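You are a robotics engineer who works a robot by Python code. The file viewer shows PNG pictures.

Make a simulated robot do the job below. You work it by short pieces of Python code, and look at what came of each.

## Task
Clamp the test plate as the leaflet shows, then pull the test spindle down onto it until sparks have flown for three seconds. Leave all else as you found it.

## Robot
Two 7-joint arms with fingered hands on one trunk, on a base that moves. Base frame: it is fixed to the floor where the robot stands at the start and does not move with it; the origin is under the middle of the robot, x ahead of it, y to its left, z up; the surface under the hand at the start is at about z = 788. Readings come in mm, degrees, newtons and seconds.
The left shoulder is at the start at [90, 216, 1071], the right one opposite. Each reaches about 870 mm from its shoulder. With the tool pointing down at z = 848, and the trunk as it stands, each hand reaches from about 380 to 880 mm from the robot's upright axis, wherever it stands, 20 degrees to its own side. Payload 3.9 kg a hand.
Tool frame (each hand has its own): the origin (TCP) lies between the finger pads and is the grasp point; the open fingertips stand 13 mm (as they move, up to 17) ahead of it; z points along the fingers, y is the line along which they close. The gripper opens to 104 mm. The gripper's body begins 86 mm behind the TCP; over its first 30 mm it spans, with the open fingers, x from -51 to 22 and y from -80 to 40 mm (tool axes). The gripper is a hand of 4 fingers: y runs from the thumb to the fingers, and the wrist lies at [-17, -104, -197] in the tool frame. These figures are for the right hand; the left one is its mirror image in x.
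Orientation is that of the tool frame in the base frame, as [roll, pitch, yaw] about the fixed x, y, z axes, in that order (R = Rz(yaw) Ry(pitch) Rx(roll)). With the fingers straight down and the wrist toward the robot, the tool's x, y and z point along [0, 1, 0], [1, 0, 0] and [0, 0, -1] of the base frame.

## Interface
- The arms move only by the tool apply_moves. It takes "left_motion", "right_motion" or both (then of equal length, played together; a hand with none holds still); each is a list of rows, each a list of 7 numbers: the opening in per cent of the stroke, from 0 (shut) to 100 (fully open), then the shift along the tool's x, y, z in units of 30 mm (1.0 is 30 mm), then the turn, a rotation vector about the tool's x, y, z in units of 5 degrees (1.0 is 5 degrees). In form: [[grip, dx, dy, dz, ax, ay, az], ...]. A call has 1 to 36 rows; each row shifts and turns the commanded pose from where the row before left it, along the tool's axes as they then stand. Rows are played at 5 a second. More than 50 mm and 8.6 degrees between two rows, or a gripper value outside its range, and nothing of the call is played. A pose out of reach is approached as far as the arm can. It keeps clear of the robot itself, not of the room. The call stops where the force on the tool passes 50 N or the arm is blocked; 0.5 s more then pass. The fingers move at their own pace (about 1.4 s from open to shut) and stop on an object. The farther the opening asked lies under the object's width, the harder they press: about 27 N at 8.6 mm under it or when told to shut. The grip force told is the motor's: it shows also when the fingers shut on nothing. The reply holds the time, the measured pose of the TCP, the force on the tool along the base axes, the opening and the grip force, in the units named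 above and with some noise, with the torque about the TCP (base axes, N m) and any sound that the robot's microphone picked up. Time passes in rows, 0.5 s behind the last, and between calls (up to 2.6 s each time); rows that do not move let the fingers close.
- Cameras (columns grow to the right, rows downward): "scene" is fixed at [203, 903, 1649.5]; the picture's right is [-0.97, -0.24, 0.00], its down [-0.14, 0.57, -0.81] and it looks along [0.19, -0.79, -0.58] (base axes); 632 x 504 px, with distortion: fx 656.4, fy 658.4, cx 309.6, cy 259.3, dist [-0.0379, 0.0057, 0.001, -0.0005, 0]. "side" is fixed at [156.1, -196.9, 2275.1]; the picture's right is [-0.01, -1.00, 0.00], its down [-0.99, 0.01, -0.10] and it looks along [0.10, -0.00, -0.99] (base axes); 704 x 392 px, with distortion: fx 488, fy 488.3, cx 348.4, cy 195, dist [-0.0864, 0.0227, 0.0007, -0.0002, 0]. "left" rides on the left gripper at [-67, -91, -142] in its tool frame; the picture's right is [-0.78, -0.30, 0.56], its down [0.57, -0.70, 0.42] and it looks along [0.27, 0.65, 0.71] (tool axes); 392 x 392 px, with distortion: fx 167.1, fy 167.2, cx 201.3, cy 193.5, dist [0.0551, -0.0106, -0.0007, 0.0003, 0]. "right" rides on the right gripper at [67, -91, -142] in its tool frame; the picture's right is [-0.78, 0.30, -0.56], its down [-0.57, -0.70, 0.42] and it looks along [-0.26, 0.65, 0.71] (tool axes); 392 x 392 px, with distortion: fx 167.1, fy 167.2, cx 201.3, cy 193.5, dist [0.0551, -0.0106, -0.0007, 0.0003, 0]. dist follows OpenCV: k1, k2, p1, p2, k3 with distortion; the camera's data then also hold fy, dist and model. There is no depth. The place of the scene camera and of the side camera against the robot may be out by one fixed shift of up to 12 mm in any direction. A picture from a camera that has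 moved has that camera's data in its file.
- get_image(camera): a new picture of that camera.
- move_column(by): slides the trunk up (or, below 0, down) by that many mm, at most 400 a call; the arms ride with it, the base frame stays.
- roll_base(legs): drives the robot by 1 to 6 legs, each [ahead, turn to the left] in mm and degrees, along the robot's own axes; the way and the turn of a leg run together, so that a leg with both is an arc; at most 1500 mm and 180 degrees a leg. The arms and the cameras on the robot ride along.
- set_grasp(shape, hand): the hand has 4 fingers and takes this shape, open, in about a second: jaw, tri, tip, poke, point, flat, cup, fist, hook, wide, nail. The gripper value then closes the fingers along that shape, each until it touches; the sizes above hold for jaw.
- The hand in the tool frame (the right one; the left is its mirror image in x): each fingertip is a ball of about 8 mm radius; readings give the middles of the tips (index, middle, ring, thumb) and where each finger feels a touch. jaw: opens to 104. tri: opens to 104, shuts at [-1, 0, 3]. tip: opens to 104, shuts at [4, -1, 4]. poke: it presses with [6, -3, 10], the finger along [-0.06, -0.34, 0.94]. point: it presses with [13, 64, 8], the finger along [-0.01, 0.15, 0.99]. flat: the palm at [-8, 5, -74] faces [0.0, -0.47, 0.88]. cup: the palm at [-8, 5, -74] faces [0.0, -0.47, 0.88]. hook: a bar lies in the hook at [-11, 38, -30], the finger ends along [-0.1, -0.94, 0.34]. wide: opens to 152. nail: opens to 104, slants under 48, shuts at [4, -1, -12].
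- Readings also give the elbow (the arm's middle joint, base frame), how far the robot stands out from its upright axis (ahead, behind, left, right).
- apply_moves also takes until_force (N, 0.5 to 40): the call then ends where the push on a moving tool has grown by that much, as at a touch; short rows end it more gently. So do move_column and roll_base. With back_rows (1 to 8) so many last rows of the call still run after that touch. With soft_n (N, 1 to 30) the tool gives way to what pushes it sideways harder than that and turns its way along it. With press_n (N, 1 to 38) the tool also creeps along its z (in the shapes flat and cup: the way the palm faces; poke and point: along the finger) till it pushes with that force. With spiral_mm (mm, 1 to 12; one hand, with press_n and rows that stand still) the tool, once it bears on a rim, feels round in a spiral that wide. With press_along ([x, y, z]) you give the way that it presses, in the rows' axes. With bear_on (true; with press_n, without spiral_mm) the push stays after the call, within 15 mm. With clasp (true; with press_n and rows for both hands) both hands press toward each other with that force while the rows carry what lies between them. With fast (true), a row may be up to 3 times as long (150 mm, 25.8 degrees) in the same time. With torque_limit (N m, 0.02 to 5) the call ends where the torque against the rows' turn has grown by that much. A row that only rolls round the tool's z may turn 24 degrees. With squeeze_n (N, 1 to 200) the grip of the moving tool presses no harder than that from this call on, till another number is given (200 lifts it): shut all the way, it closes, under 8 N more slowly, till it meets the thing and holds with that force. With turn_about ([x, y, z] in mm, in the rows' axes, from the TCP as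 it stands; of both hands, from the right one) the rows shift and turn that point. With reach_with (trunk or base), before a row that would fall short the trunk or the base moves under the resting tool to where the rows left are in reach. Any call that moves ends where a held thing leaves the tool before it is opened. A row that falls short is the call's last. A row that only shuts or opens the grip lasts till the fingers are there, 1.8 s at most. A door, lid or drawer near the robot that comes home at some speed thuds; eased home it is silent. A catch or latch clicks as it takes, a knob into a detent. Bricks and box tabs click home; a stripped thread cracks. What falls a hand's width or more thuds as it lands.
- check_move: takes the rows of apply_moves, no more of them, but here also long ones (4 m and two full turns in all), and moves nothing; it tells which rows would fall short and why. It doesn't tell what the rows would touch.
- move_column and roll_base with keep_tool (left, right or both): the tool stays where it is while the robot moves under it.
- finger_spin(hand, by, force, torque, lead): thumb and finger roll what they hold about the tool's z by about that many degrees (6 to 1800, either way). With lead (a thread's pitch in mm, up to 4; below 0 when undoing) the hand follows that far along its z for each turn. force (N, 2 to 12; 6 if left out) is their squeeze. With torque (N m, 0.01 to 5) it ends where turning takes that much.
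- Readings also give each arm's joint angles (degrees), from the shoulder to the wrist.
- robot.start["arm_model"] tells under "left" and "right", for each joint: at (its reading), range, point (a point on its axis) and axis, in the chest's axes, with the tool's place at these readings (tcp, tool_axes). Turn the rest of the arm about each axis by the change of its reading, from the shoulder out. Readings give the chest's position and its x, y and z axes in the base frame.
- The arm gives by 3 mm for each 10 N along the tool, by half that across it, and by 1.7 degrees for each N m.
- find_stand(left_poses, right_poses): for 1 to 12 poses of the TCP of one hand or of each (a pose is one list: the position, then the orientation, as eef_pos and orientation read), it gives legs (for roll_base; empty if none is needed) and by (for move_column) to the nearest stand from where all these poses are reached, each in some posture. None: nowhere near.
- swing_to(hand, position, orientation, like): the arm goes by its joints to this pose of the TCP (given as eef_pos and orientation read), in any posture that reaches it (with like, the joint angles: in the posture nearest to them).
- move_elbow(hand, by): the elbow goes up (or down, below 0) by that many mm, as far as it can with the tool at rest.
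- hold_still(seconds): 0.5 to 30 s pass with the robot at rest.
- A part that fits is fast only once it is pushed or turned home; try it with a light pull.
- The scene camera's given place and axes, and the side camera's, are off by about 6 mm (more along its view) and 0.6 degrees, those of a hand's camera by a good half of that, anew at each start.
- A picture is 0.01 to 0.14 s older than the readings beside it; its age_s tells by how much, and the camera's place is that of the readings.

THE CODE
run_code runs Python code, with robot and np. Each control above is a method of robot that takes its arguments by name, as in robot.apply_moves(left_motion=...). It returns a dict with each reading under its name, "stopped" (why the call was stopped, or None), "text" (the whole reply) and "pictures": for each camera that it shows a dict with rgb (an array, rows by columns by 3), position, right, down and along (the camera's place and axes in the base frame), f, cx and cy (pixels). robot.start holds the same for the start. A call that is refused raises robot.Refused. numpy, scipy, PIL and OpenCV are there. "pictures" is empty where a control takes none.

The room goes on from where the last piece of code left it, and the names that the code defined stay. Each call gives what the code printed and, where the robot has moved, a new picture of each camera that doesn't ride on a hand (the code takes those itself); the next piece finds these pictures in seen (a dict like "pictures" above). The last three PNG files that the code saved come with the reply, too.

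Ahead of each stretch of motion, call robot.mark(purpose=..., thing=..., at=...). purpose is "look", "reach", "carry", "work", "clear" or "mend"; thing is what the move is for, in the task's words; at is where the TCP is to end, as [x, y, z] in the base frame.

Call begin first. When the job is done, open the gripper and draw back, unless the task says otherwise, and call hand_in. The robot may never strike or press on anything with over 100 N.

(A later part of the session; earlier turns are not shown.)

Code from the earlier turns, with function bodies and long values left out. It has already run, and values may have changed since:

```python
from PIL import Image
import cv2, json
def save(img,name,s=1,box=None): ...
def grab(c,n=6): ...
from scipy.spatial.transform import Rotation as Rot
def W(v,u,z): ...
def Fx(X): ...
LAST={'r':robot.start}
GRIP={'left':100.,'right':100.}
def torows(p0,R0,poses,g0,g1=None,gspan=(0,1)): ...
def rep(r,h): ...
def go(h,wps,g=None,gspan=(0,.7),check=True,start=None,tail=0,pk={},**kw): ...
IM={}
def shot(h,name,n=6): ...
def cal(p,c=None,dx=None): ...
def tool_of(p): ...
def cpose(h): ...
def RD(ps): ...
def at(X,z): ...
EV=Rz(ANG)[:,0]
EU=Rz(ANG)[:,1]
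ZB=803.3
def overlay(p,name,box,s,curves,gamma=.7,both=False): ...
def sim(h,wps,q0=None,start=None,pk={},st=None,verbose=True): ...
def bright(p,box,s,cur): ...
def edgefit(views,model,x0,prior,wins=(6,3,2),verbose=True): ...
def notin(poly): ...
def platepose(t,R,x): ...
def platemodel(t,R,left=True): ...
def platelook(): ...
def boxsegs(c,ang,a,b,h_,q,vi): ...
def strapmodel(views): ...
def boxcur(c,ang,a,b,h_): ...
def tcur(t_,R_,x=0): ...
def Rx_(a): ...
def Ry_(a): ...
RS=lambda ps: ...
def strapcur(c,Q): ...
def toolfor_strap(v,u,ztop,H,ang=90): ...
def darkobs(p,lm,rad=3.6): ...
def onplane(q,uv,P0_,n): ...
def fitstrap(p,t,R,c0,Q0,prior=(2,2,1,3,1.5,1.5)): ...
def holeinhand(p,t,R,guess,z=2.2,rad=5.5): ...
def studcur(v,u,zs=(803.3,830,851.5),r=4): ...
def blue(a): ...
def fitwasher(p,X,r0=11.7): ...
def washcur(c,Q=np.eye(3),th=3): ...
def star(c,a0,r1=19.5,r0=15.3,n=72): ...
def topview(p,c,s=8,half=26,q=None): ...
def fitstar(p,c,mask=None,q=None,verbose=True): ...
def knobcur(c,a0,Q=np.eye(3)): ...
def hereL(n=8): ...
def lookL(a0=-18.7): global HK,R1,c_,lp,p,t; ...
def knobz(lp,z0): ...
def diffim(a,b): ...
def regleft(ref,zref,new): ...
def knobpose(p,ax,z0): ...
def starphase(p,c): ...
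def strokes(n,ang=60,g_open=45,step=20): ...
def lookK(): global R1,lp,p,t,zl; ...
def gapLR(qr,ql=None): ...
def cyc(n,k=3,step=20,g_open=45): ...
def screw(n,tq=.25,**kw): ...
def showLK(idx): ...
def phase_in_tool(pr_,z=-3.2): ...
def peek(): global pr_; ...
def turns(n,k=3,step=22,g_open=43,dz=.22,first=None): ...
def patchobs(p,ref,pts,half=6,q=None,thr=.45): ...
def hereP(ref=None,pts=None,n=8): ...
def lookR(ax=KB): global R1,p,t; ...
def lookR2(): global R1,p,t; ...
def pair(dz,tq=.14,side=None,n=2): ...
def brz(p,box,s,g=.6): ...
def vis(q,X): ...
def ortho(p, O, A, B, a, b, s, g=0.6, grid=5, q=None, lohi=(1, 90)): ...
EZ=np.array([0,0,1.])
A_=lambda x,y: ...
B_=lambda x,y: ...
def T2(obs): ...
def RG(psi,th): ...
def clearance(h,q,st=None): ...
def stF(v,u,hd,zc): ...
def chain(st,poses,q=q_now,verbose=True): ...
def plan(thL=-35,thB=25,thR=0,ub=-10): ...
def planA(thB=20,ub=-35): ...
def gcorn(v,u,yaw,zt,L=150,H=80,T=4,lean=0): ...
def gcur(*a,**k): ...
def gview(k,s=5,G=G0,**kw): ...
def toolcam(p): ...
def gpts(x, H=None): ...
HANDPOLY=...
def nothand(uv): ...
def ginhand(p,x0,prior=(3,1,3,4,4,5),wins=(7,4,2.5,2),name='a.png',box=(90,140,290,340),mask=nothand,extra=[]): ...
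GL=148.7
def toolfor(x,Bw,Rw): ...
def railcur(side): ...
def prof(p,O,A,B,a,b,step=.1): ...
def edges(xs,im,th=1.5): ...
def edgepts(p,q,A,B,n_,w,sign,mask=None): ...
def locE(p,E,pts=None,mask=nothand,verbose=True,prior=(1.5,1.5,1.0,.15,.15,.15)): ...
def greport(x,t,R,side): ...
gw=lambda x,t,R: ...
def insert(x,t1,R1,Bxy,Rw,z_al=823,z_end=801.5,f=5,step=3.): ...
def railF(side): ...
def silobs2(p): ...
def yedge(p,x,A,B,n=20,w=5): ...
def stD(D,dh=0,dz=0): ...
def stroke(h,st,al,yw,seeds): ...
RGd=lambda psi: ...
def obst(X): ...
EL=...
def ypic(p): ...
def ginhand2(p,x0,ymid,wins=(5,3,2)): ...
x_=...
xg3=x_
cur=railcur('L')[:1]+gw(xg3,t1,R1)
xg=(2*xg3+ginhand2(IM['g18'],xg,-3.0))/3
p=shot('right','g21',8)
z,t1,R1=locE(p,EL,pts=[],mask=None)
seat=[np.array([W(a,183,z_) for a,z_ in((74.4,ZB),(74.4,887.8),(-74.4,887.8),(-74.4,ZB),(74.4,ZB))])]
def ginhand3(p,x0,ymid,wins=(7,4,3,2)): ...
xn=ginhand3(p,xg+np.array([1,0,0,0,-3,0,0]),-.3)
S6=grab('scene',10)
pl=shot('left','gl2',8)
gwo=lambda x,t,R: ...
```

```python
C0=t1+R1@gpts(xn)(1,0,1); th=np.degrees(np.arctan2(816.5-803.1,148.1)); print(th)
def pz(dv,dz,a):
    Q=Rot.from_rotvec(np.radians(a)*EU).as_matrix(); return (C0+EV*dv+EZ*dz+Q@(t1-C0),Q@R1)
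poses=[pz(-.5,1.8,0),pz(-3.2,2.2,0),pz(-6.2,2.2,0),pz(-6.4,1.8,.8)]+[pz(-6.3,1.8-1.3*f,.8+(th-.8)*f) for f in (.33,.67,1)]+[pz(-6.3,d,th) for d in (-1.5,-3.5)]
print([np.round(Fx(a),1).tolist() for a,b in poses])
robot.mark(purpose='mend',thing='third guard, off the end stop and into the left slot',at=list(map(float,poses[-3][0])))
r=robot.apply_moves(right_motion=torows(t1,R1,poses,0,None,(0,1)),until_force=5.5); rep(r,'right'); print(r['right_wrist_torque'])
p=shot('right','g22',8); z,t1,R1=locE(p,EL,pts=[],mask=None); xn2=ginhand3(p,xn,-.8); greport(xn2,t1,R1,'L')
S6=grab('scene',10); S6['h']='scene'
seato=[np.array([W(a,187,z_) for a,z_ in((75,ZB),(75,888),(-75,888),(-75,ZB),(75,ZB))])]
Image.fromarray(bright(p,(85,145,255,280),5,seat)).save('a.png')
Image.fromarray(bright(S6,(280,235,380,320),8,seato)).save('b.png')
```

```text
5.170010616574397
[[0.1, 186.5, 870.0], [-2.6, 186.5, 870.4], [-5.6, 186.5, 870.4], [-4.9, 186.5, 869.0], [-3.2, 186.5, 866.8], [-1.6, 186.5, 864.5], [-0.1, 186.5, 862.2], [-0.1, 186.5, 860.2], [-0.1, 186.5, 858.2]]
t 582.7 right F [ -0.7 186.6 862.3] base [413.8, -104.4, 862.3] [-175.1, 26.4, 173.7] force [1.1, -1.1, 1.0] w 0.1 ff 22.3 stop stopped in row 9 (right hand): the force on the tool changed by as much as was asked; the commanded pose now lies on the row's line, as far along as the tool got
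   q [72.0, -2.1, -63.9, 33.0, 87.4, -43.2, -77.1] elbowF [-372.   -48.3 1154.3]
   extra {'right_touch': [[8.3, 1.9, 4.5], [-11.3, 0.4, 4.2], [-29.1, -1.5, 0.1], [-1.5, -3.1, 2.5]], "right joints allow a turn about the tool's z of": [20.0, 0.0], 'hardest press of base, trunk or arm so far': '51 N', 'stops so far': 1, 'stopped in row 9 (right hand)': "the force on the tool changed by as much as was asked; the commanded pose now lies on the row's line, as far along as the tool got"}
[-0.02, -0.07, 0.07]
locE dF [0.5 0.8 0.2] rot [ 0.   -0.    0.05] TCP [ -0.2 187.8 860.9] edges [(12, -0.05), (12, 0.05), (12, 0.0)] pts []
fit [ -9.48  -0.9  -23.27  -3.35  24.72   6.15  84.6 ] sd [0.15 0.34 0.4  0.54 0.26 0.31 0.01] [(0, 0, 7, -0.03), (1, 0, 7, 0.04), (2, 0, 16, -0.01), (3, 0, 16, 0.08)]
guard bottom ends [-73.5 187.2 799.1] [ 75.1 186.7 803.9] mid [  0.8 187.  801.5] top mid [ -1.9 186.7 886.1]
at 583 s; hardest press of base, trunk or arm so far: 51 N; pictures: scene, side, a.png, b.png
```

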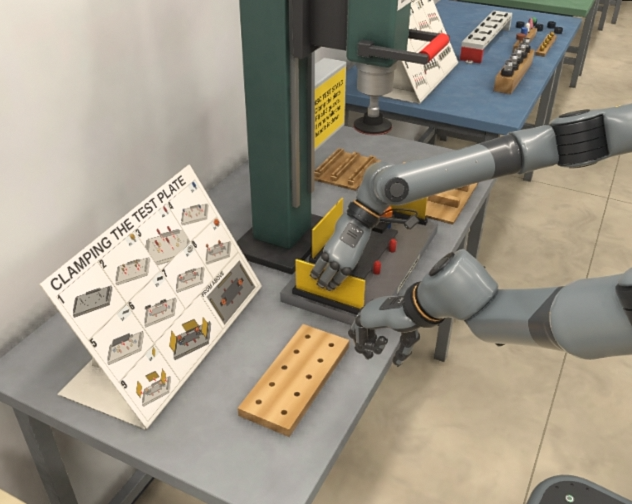

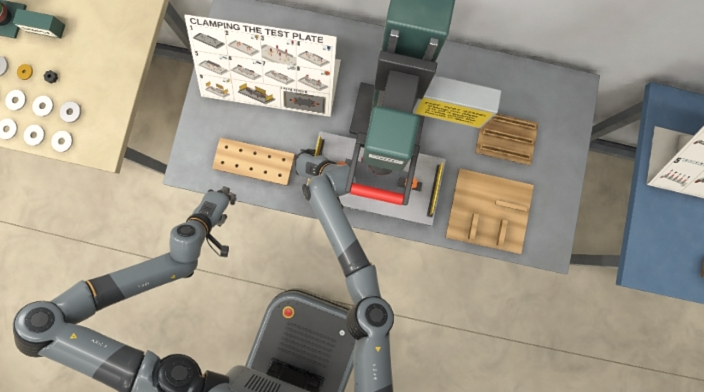

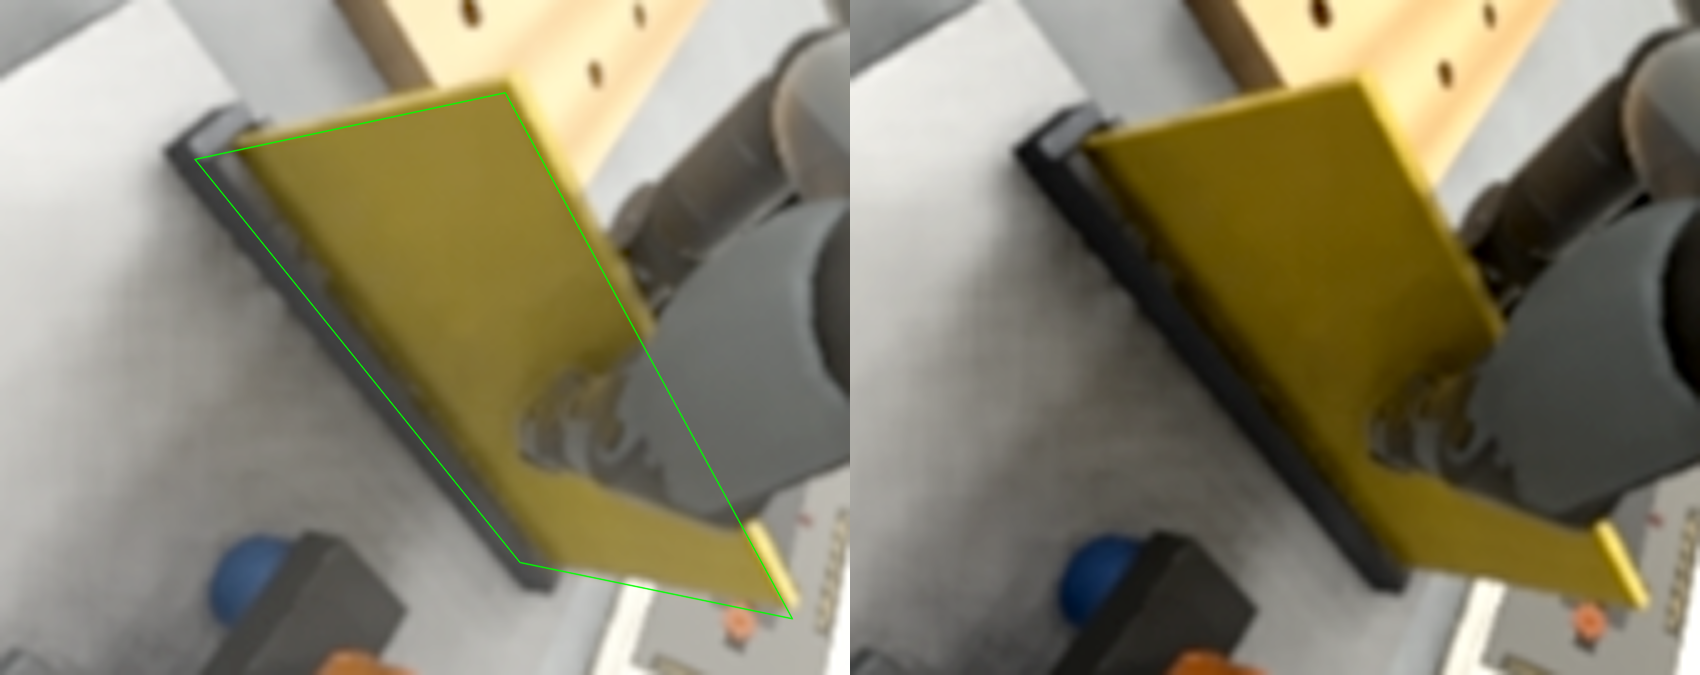

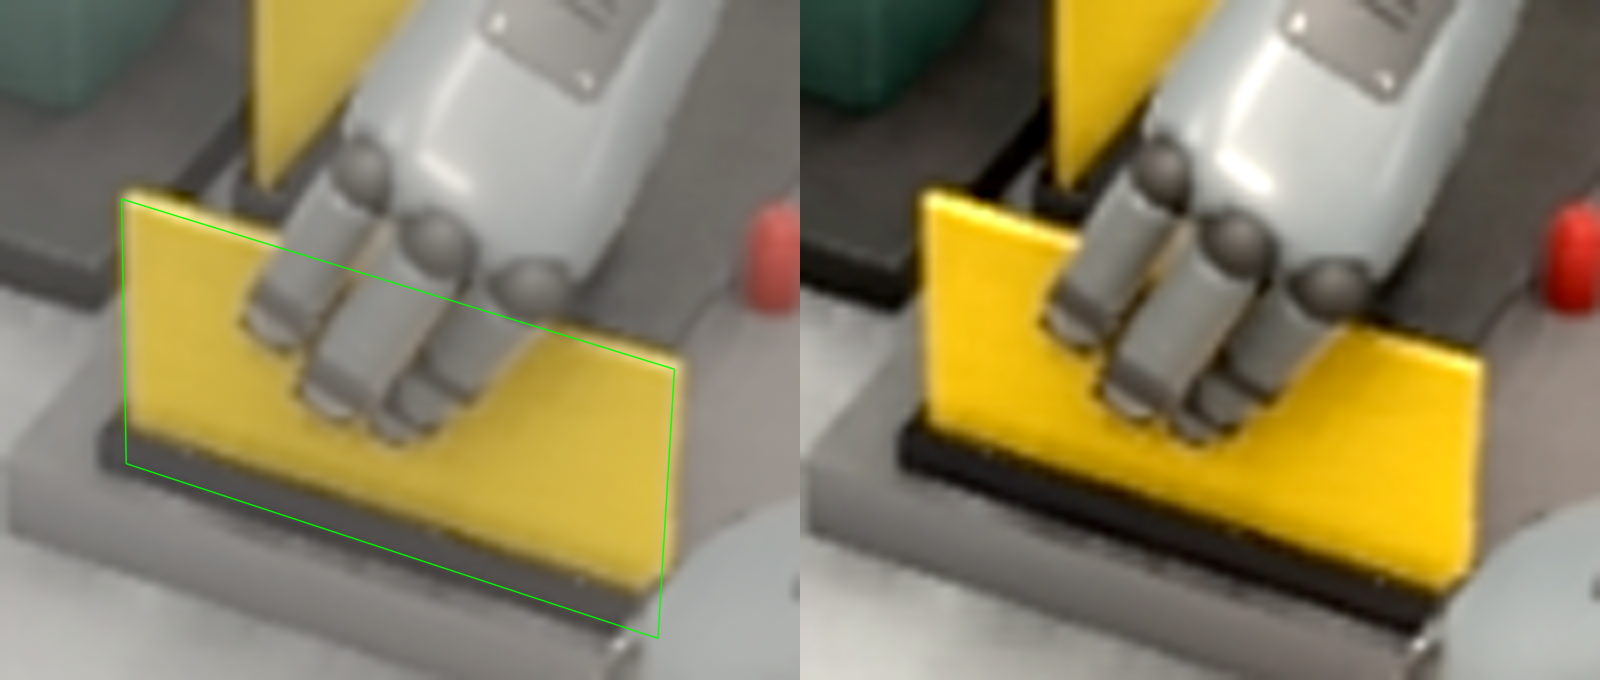

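```python
D6=grab('side',10); D6['h']='side'
def hcur(v,z,r_,u0=-56,u1=53):
    a=np.linspace(0,2*np.pi,25); return [np.array([W(v+r_*np.cos(t),u,z+r_*np.sin(t)) for t in a]) for u in(u0,u1)]
headc=[np.array([W(-62,u,z_) for u,z_ in((55,1237),(55,1400),(-55,1400),(-55,1237),(55,1237))])]
Image.fromarray(np.hstack([overlay(S6,None,(335,0,465,140),6,hcur(-108,1288,15)+headc,1),overlay(D6,None,(330,120,430,225),8,hcur(-108,1288,15)+headc,1)])).save('a.png')
al=25; RH=RD(0)@Rx_(-(90-al)); bar=W(-108,-1.5,1288); g=bar-RH@[-11,0,-6]; pre=g-RH[:,2]*80; print(Fx(g),Fx(pre))
back=t1-R1[:,2]*50
wh=[(back+EZ*8,R1),(W(-135,145,1000),RG(55,-18)@Rx_(-18)),(W(-185,40,1180),RD(5)@Rx_(-(80-al))),(pre,RH)]
pkh=dict(vmax=40,acc=10,rnd=[20,60,60])
q=sim('right',wh,start=(t1,R1),pk=pkh); q=sim('right',[(g,RH)],q0=q,start=(pre,RH)); q=sim('right',[(g-EZ*295,RH)],q0=q,start=(g,RH))
c=go('right',wh,start=(t1,R1),pk=pkh,check='only')
```

```text
[-102.6    9.5 1285.5] [-175.1    9.5 1319.3]
clear (34, 'disc') at [-18.8 188.9 903.8] end (153, 'handle') ikerr 0.0 min|q6| 40 maxdq 15 margin 8 [ 34.3  17.3 -35.2 135.3 -30.8 -71.6  42.6]
clear (79, 'handle') at [-102.6    9.5 1285.5] end (79, 'handle') ikerr 0.0 min|q6| 59 maxdq 5 margin 10 [ 33.6  17.4 -33.3 121.7 -32.6 -58.7  49.2]
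clear (79, 'handle') at [-102.6    9.5 1278.4] end (197, 'disc') ikerr 0.0 min|q6| 33 maxdq 11 margin 22 [  8.1  21.5 -39.5  94.7 -93.7 -36.  112.7]
23 every row is in reach
right fingertips at the last pose, as now bent (base frame): [[215.0, -234.0, 1326.0], [210.0, -251.0, 1325.0], [201.0, -268.0, 1324.0], [206.0, -238.0, 1313.0]]
at 583 s; hardest press of base, trunk or arm so far: 51 N; pictures: scene, side, a.png
```

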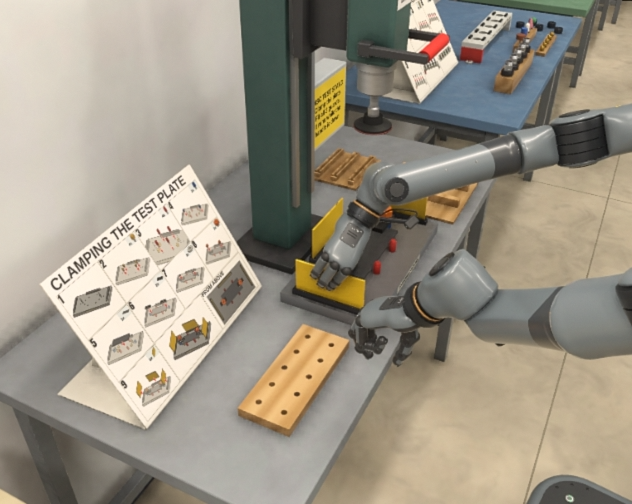

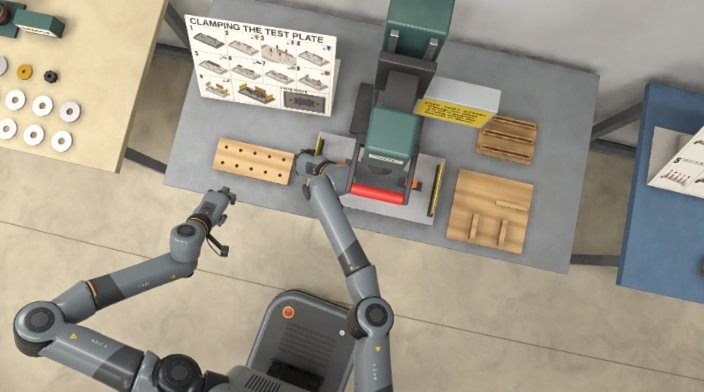

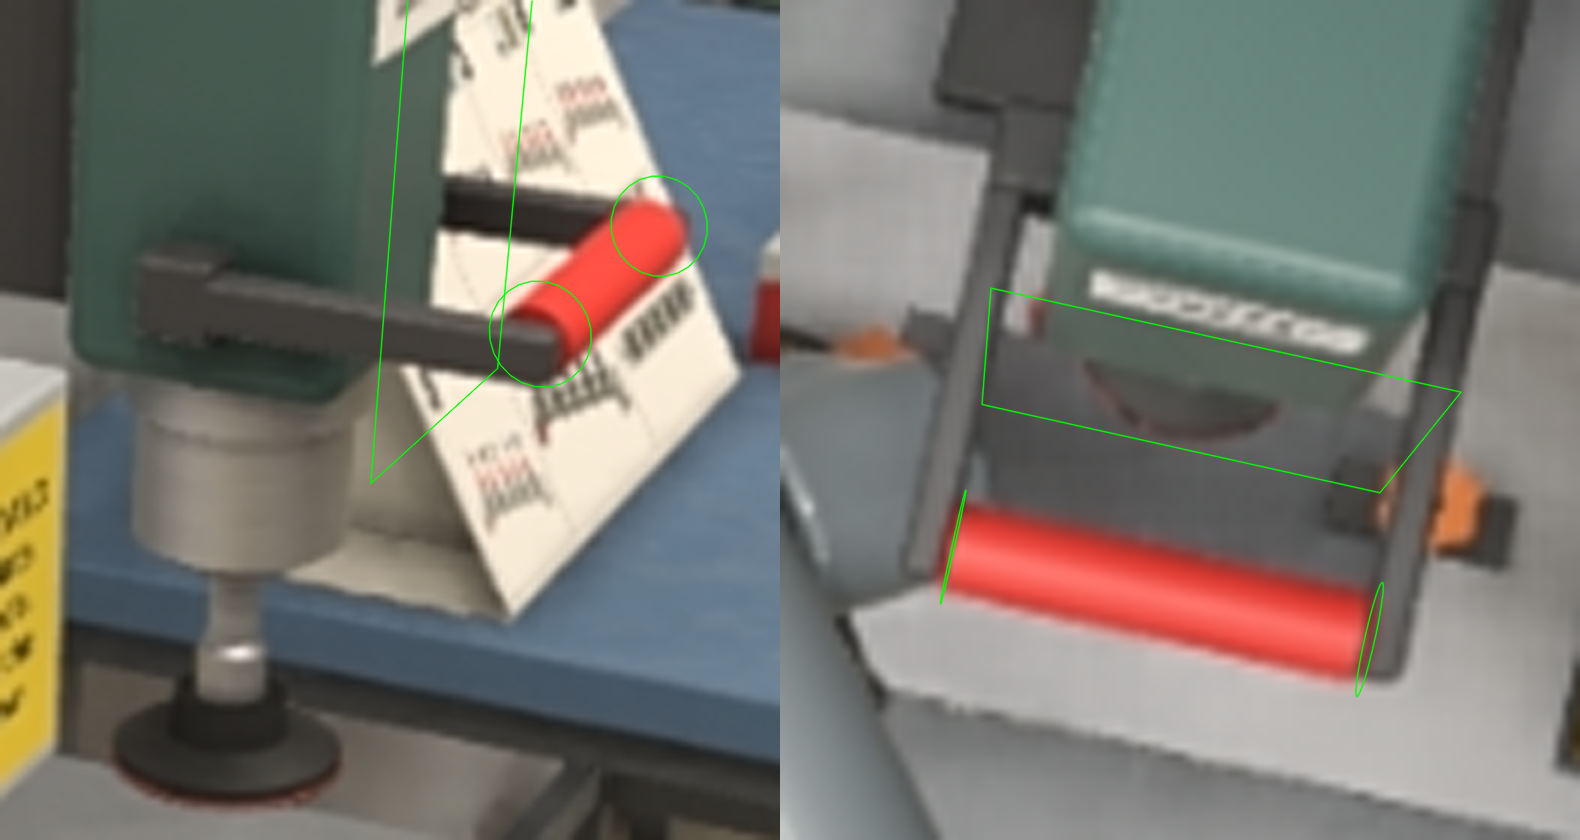

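```python
robot.mark(purpose='clear',thing='third guard',at=list(map(float,back)))
r=robot.apply_moves(right_motion=[[22,0,0,0,0,0,0]]); GRIP['right']=22; rep(r,'right')
bar=W(-107,-1,1287); g=bar-RH@[-11,0,-6]; pre=g-RH[:,2]*72; wh[-1]=(pre,RH)
robot.mark(purpose='reach',thing='red handle of the test spindle',at=list(map(float,g)))
r=go('right',wh,start=(t1,R1),pk=pkh,g=52,gspan=(.4,.8),tail=1)
p=shot('right','h0',6); overlay(p,'a.png',(0,0,392,392),3,hcur(-107,1287,11),1); print(Fx(tool_of(p)[0]))
S7=grab('scene',8); S7['h']='scene'
seats=[np.array([W(a,c,z_) for a,z_ in((75,ZB),(75,888),(-75,888),(-75,ZB),(75,ZB))]) for c in(187,-183)]+[np.array([W(89.7,a,z_) for a,z_ in((75,ZB),(75,888),(-75,888),(-75,ZB),(75,ZB))])]
Image.fromarray(overlay(S7,None,(270,165,450,335),5,seats,1,both=True)).save('b.png')
```

```text
t 584.0 right F [ -0.1 187.7 861.8] base [414.7, -103.5, 861.8] [-175.2, 25.7, 173.2] force [0.0, -0.5, 0.0] w 22.1 ff 0.1 stop None
   q [72.5, -2.9, -63.3, 31.2, 88.1, -43.6, -77.5] elbowF [-371.4  -43.7 1152.9]
   extra {'left_mean force': [-0.04, 0.37, 0.08], 'right_mean force': [-0.17, -0.15, 0.52], "right joints allow a turn about the tool's z of": [20.0, 0.0], 'hardest press of base, trunk or arm so far': '51 N', 'stops so far': 1}
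t 589.3 right F [-162.1    8.3 1318. ] base [215.3, -240.1, 1318.0] [115.7, -0.3, 76.3] force [-0.1, 0.0, -0.3] w 53.0 ff 0.0 stop None
   q [35.3, 17.1, -34.1, 133.0, -29.5, -70.8, 43.0] elbowF [-469.3 -185.4 1025.4]
   extra {"right joints allow a turn about the tool's z of": [50.0, -310.0], 'hardest press of base, trunk or arm so far': '51 N', 'stops so far': 1}
[-163.     7.8 1317. ]
at 589 s; hardest press of base, trunk or arm so far: 51 N; pictures: scene, side, a.png, b.png
```

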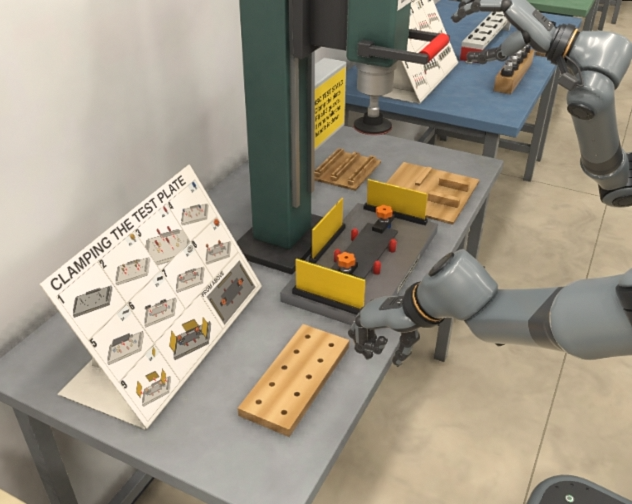

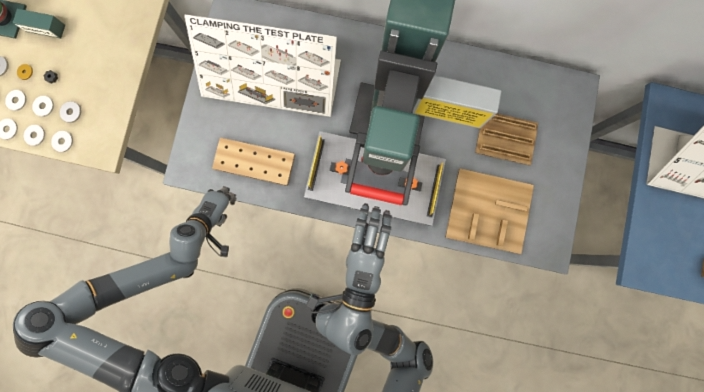

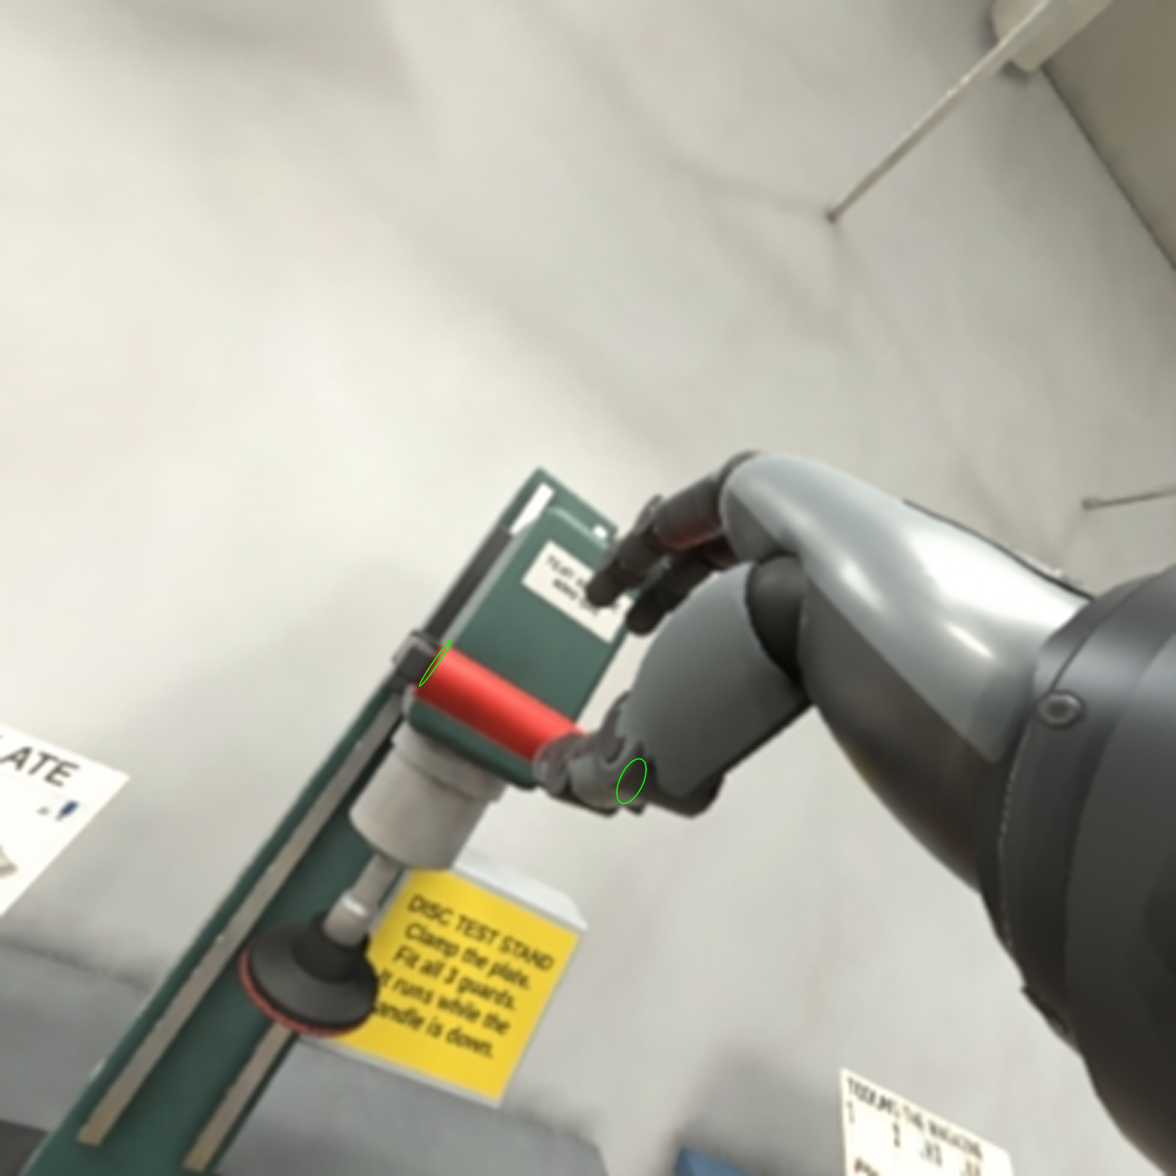

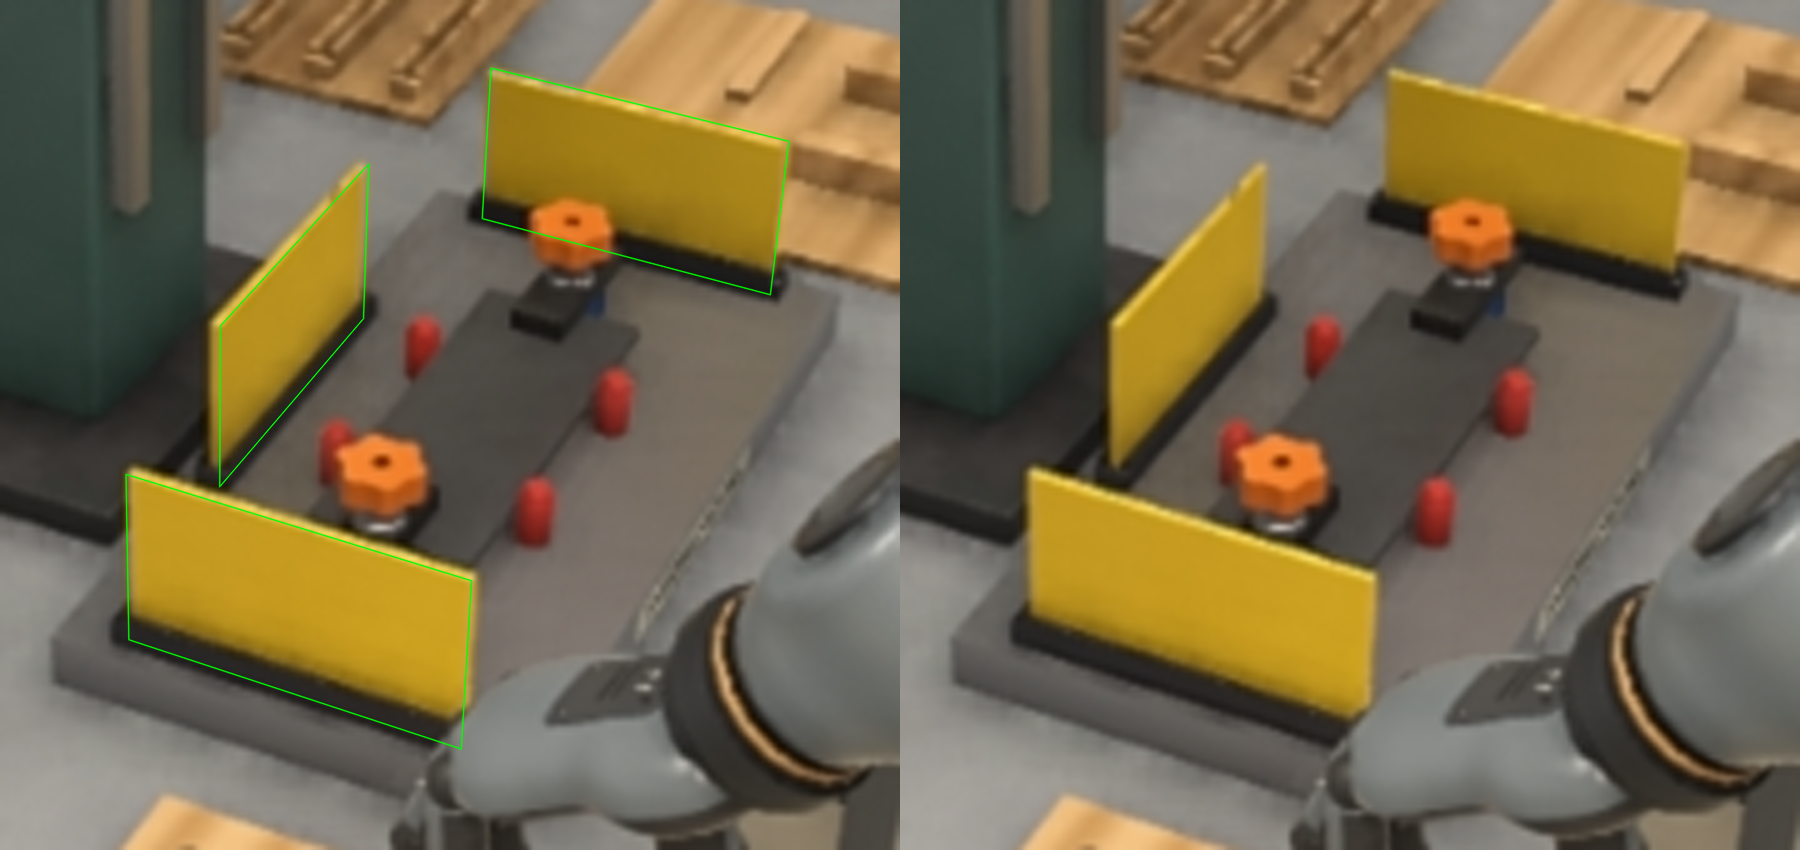

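```python
D7=grab('side',8); D7['h']='side'; pl=shot('left','gl3',8)
def rpic(p):
    a=p['rgb'].astype(np.float32); o=dict(p); o['rgb']=np.repeat(np.clip(a[...,0]-(a[...,1]+a[...,2])/2,0,255)[...,None],3,2); return o
views=[(rpic(p),cal(p),None),(rpic(D7),cal(D7),None),(rpic(S7),cal(S7),None)]
def hmodel(x):
    o=[]
    for k,(ua,ub_) in enumerate([(48,-10),(45,-45),(25,-45)]):
        c=Fx(views[k][1]['position']); d=np.array([c[0]-x[0],c[2]-x[1]]); L_=np.linalg.norm(d); d/=L_; n=np.array([-d[1],d[0]])
        for s in(-1,1):
            e=x[:2]+x[2]*(d*x[2]/L_+s*n*np.sqrt(1-(x[2]/L_)**2)); o.append((W(e[0],ua,e[1]),W(e[0],ub_,e[1]),[k],12))
    return o
xh=edgefit(views,hmodel,[-107,1286,11],np.array([5,5,2.]),(4,2.5,2))
save(p,'a.png',10,(165,170,225,225))
Image.fromarray(np.vstack([ortho(pl,W(-104.7,0,0),EU,EZ,(120,-120),(808,778),6,g=.8,grid=0,lohi=(1,99))])).save('b.png'); save(pl,'c.png',3)
```

```text
fit [-106.9  1285.57   10.26] sd [0.21 0.18 0.13] [(0, 0, 12, -0.09), (2, 1, 12, -0.07), (3, 1, 12, -1.04), (4, 2, 12, 1.03), (5, 2, 12, 0.09)]
at 589 s; hardest press of base, trunk or arm so far: 51 N; pictures: a.png, b.png, c.png
```

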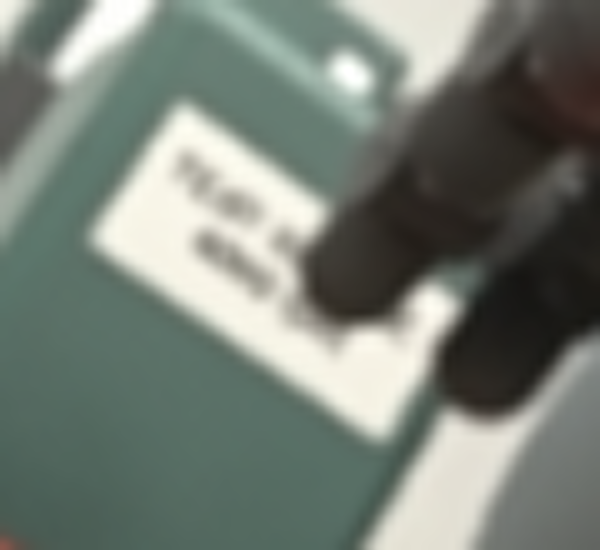

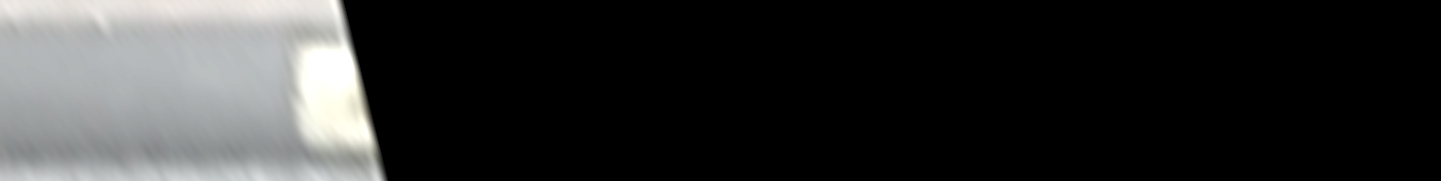

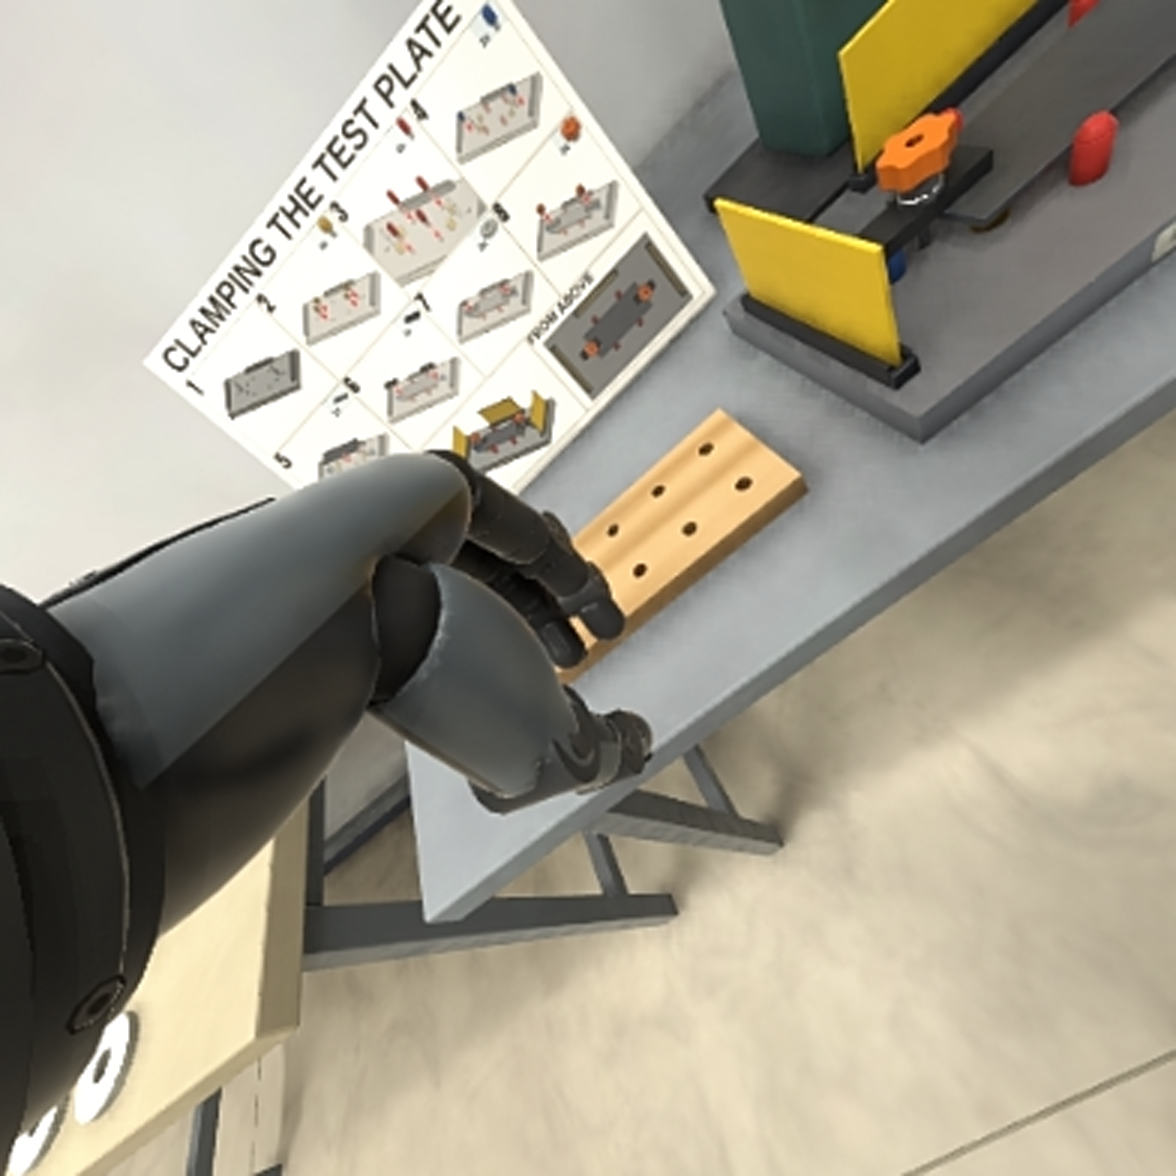

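```python
t0_,R0_=tool_of(p); t0_=(t0_+np.array(LAST['r']['right_eef_pos']))/2
bar=W(-107.2,-1,1285.5); g=bar-RH@[-11,-.5,0.5]
robot.mark(purpose='reach',thing='red handle of the test spindle',at=list(map(float,g)))
r=go('right',[(g,RH)],start=(t0_,R0_),pk=dict(vmax=16,acc=6))
if not r['stopped'] and np.linalg.norm(r['right_wrist_force'])<4:
    r=robot.apply_moves(right_motion=[[0,0,0,0,0,0,0]],squeeze_n=200); GRIP['right']=0; rep(r,'right'); print(r['right_fingertips'])
p=shot('right','h1',6); overlay(p,'a.png',(100,120,300,340),4,hcur(-107.2,1285.5,11),1)
```

```text
t 590.9 right F [-108.2   10.  1286.6] base [268.1, -251.1, 1286.6] [114.7, 0.3, 76.4] force [-0.2, -0.4, -0.1] w 53.0 ff 0.1 stop None
   q [33.4, 17.1, -33.5, 122.5, -33.0, -59.2, 48.4] elbowF [-475.9 -184.8 1018.3]
   extra {"right joints allow a turn about the tool's z of": [50.0, -320.0], 'hardest press of base, trunk or arm so far': '51 N', 'stops so far': 1}
t 593.2 right F [-107.1   10.2 1287.2] base [269.2, -251.1, 1287.2] [114.6, 0.4, 76.5] force [1.7, -0.5, 2.7] w 14.6 ff 27.0 stop None
   q [33.5, 17.2, -33.5, 122.6, -33.0, -59.1, 48.4] elbowF [-474.9 -187.  1018.4]
   extra {'left_mean force': [-0.04, 0.02, 0.02], 'right_mean force': [0.46, -0.04, 1.2], 'right_touch': [[7.8, 10.8, 3.6], [-10.8, 11.0, 4.1], [-30.8, 10.8, 2.3], [0.1, -13.2, 2.5]], "right joints allow a turn about the tool's z of": [50.0, -320.0], 'hardest press of base, trunk or arm so far': '51 N', 'stops so far': 1}
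[[7.5, 16.3, 3.7], [-11.4, 15.5, 4.0], [-31.2, 15.3, 0.0], [-0.3, -17.3, 3.1]]
at 593 s; hardest press of base, trunk or arm so far: 51 N; pictures: scene, side, a.png
```

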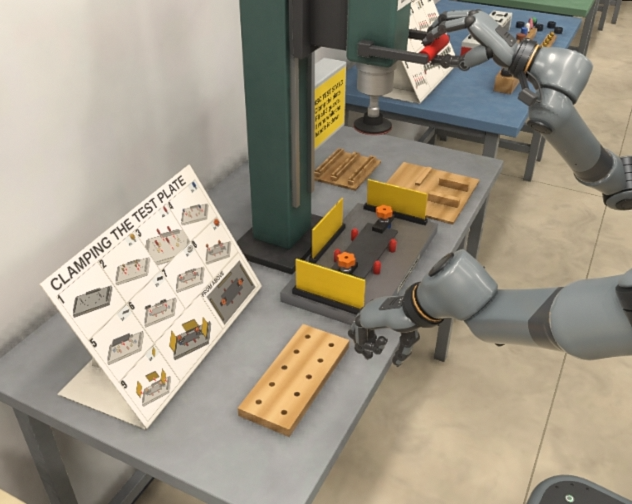

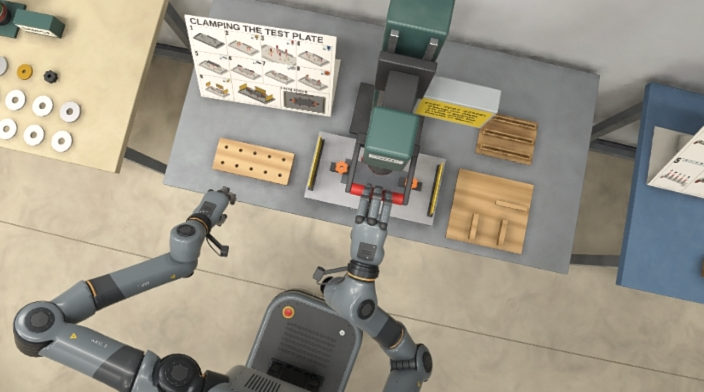

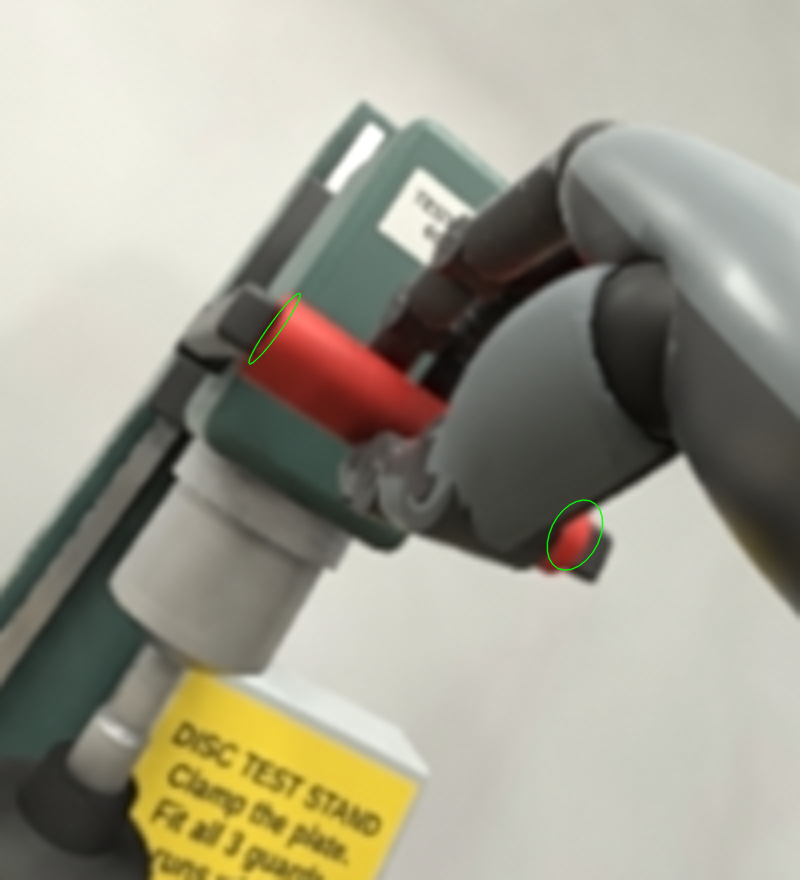

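```python
t1,R1=tool_of(p); TOPZ=t1[2]; tH0=t1.copy()
robot.mark(purpose='work',thing='pull the test spindle down onto the plate',at=list(map(float,t1-EZ*290)))
r=robot.apply_moves(right_motion=torows(t1,R1,[(t1-EZ*d,R1) for d in (3,8,13,18,23,28,33,38,40)],0,None,(0,1)),until_force=25); rep(r,'right'); print(r['right_fingertips'],r['right_wrist_torque']); print([l for l in r['text'].split('\n') if 'sound' in l.lower() or 'hear' in l.lower()])
```

```text
t 595.5 right F [-107.6   11.2 1249.8] base [268.9, -250.0, 1249.8] [114.4, 0.5, 76.5] force [2.4, 0.5, 6.6] w 14.3 ff 26.5 stop None
   q [27.7, 18.2, -35.4, 121.6, -38.9, -54.0, 53.3] elbowF [-502.6 -193.8  999.7]
   extra {'right_touch': [[8.2, 10.5, 4.1], [-10.3, 11.2, 4.4], [-31.0, 10.6, 2.3], [0.0, -12.3, 3.4]], "right joints allow a turn about the tool's z of": [40.0, -320.0], 'hardest press of base, trunk or arm so far': '51 N', 'stops so far': 1}
[[8.5, 16.5, 4.9], [-11.4, 15.5, 4.0], [-30.4, 16.3, 1.5], [-0.3, -17.3, 3.1]] [-0.06, -0.07, 0.04]
[]
at 596 s; hardest press of base, trunk or arm so far: 51 N; pictures: scene, side
```

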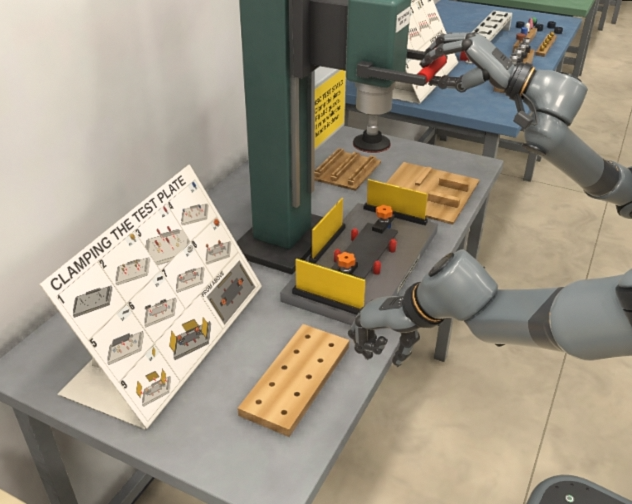

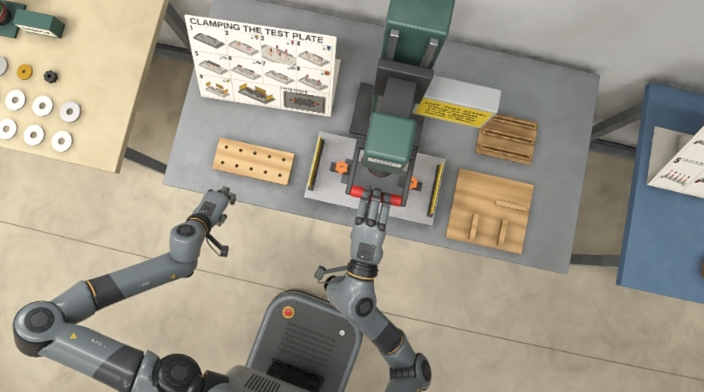

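```python
t1,R1=cpose('right'); tgt=at(t1,TOPZ-261); q=sim('right',[(tgt,R1)],start=(t1,R1))
r=go('right',[(tgt,R1)],start=(t1,R1),pk=dict(vmax=16,acc=4),soft_n=6); print(LAST['check']['text'][:100]); print(r['right_fingertips'],r['right_wrist_torque'])
S8=grab('scene',4); S8['h']='scene'; t1,R1=cpose('right'); dzz=TOPZ-t1[2]; print('drop',dzz)
a_=np.linspace(0,2*np.pi,40); disc=lambda z_:[np.array([W(38*np.cos(t),38*np.sin(t),z_) for t in a_])]
Image.fromarray(overlay(S8,None,(290,150,450,320),5,disc(1113-dzz),1,both=True)).save('a.png')
```

```text
clear (86, 'handle') at [-107.3   10.9 1242. ] end (187, 'disc') ikerr 0.0 min|q6| 34 maxdq 10 margin 23 [  7.3  20.8 -38.3 100.4 -87.5 -34.8 103.3]
t 601.8 right F [-107.7   10.2 1030.1] base [268.6, -251.0, 1030.1] [114.1, 0.5, 76.4] force [4.6, 0.5, 10.9] w 13.6 ff 26.4 stop None
   q [7.1, 20.4, -37.9, 100.6, -88.2, -34.5, 103.4] elbowF [-609.1 -196.6  965.5]
   extra {'right_touch': [[8.4, 12.3, 4.6], [-11.9, 12.0, 3.6], [-30.2, 11.8, 1.8], [0.2, -10.6, 2.6]], "right joints allow a turn about the tool's z of": [50.0, -150.0], 'hardest press of base, trunk or arm so far': '51 N', 'stops so far': 1}
every row is in reach
right fingertips at the last pose, as now bent (base frame): [[280.0, -246.0, 
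[[7.2, 16.4, 5.4], [-10.7, 16.9, 3.8], [-30.6, 16.3, 1.1], [-0.4, -16.9, 1.4]] [-0.13, -0.05, 0.01]
drop 257.6569447135896
at 603 s; hardest press of base, trunk or arm so far: 51 N; pictures: scene, side, a.png
```

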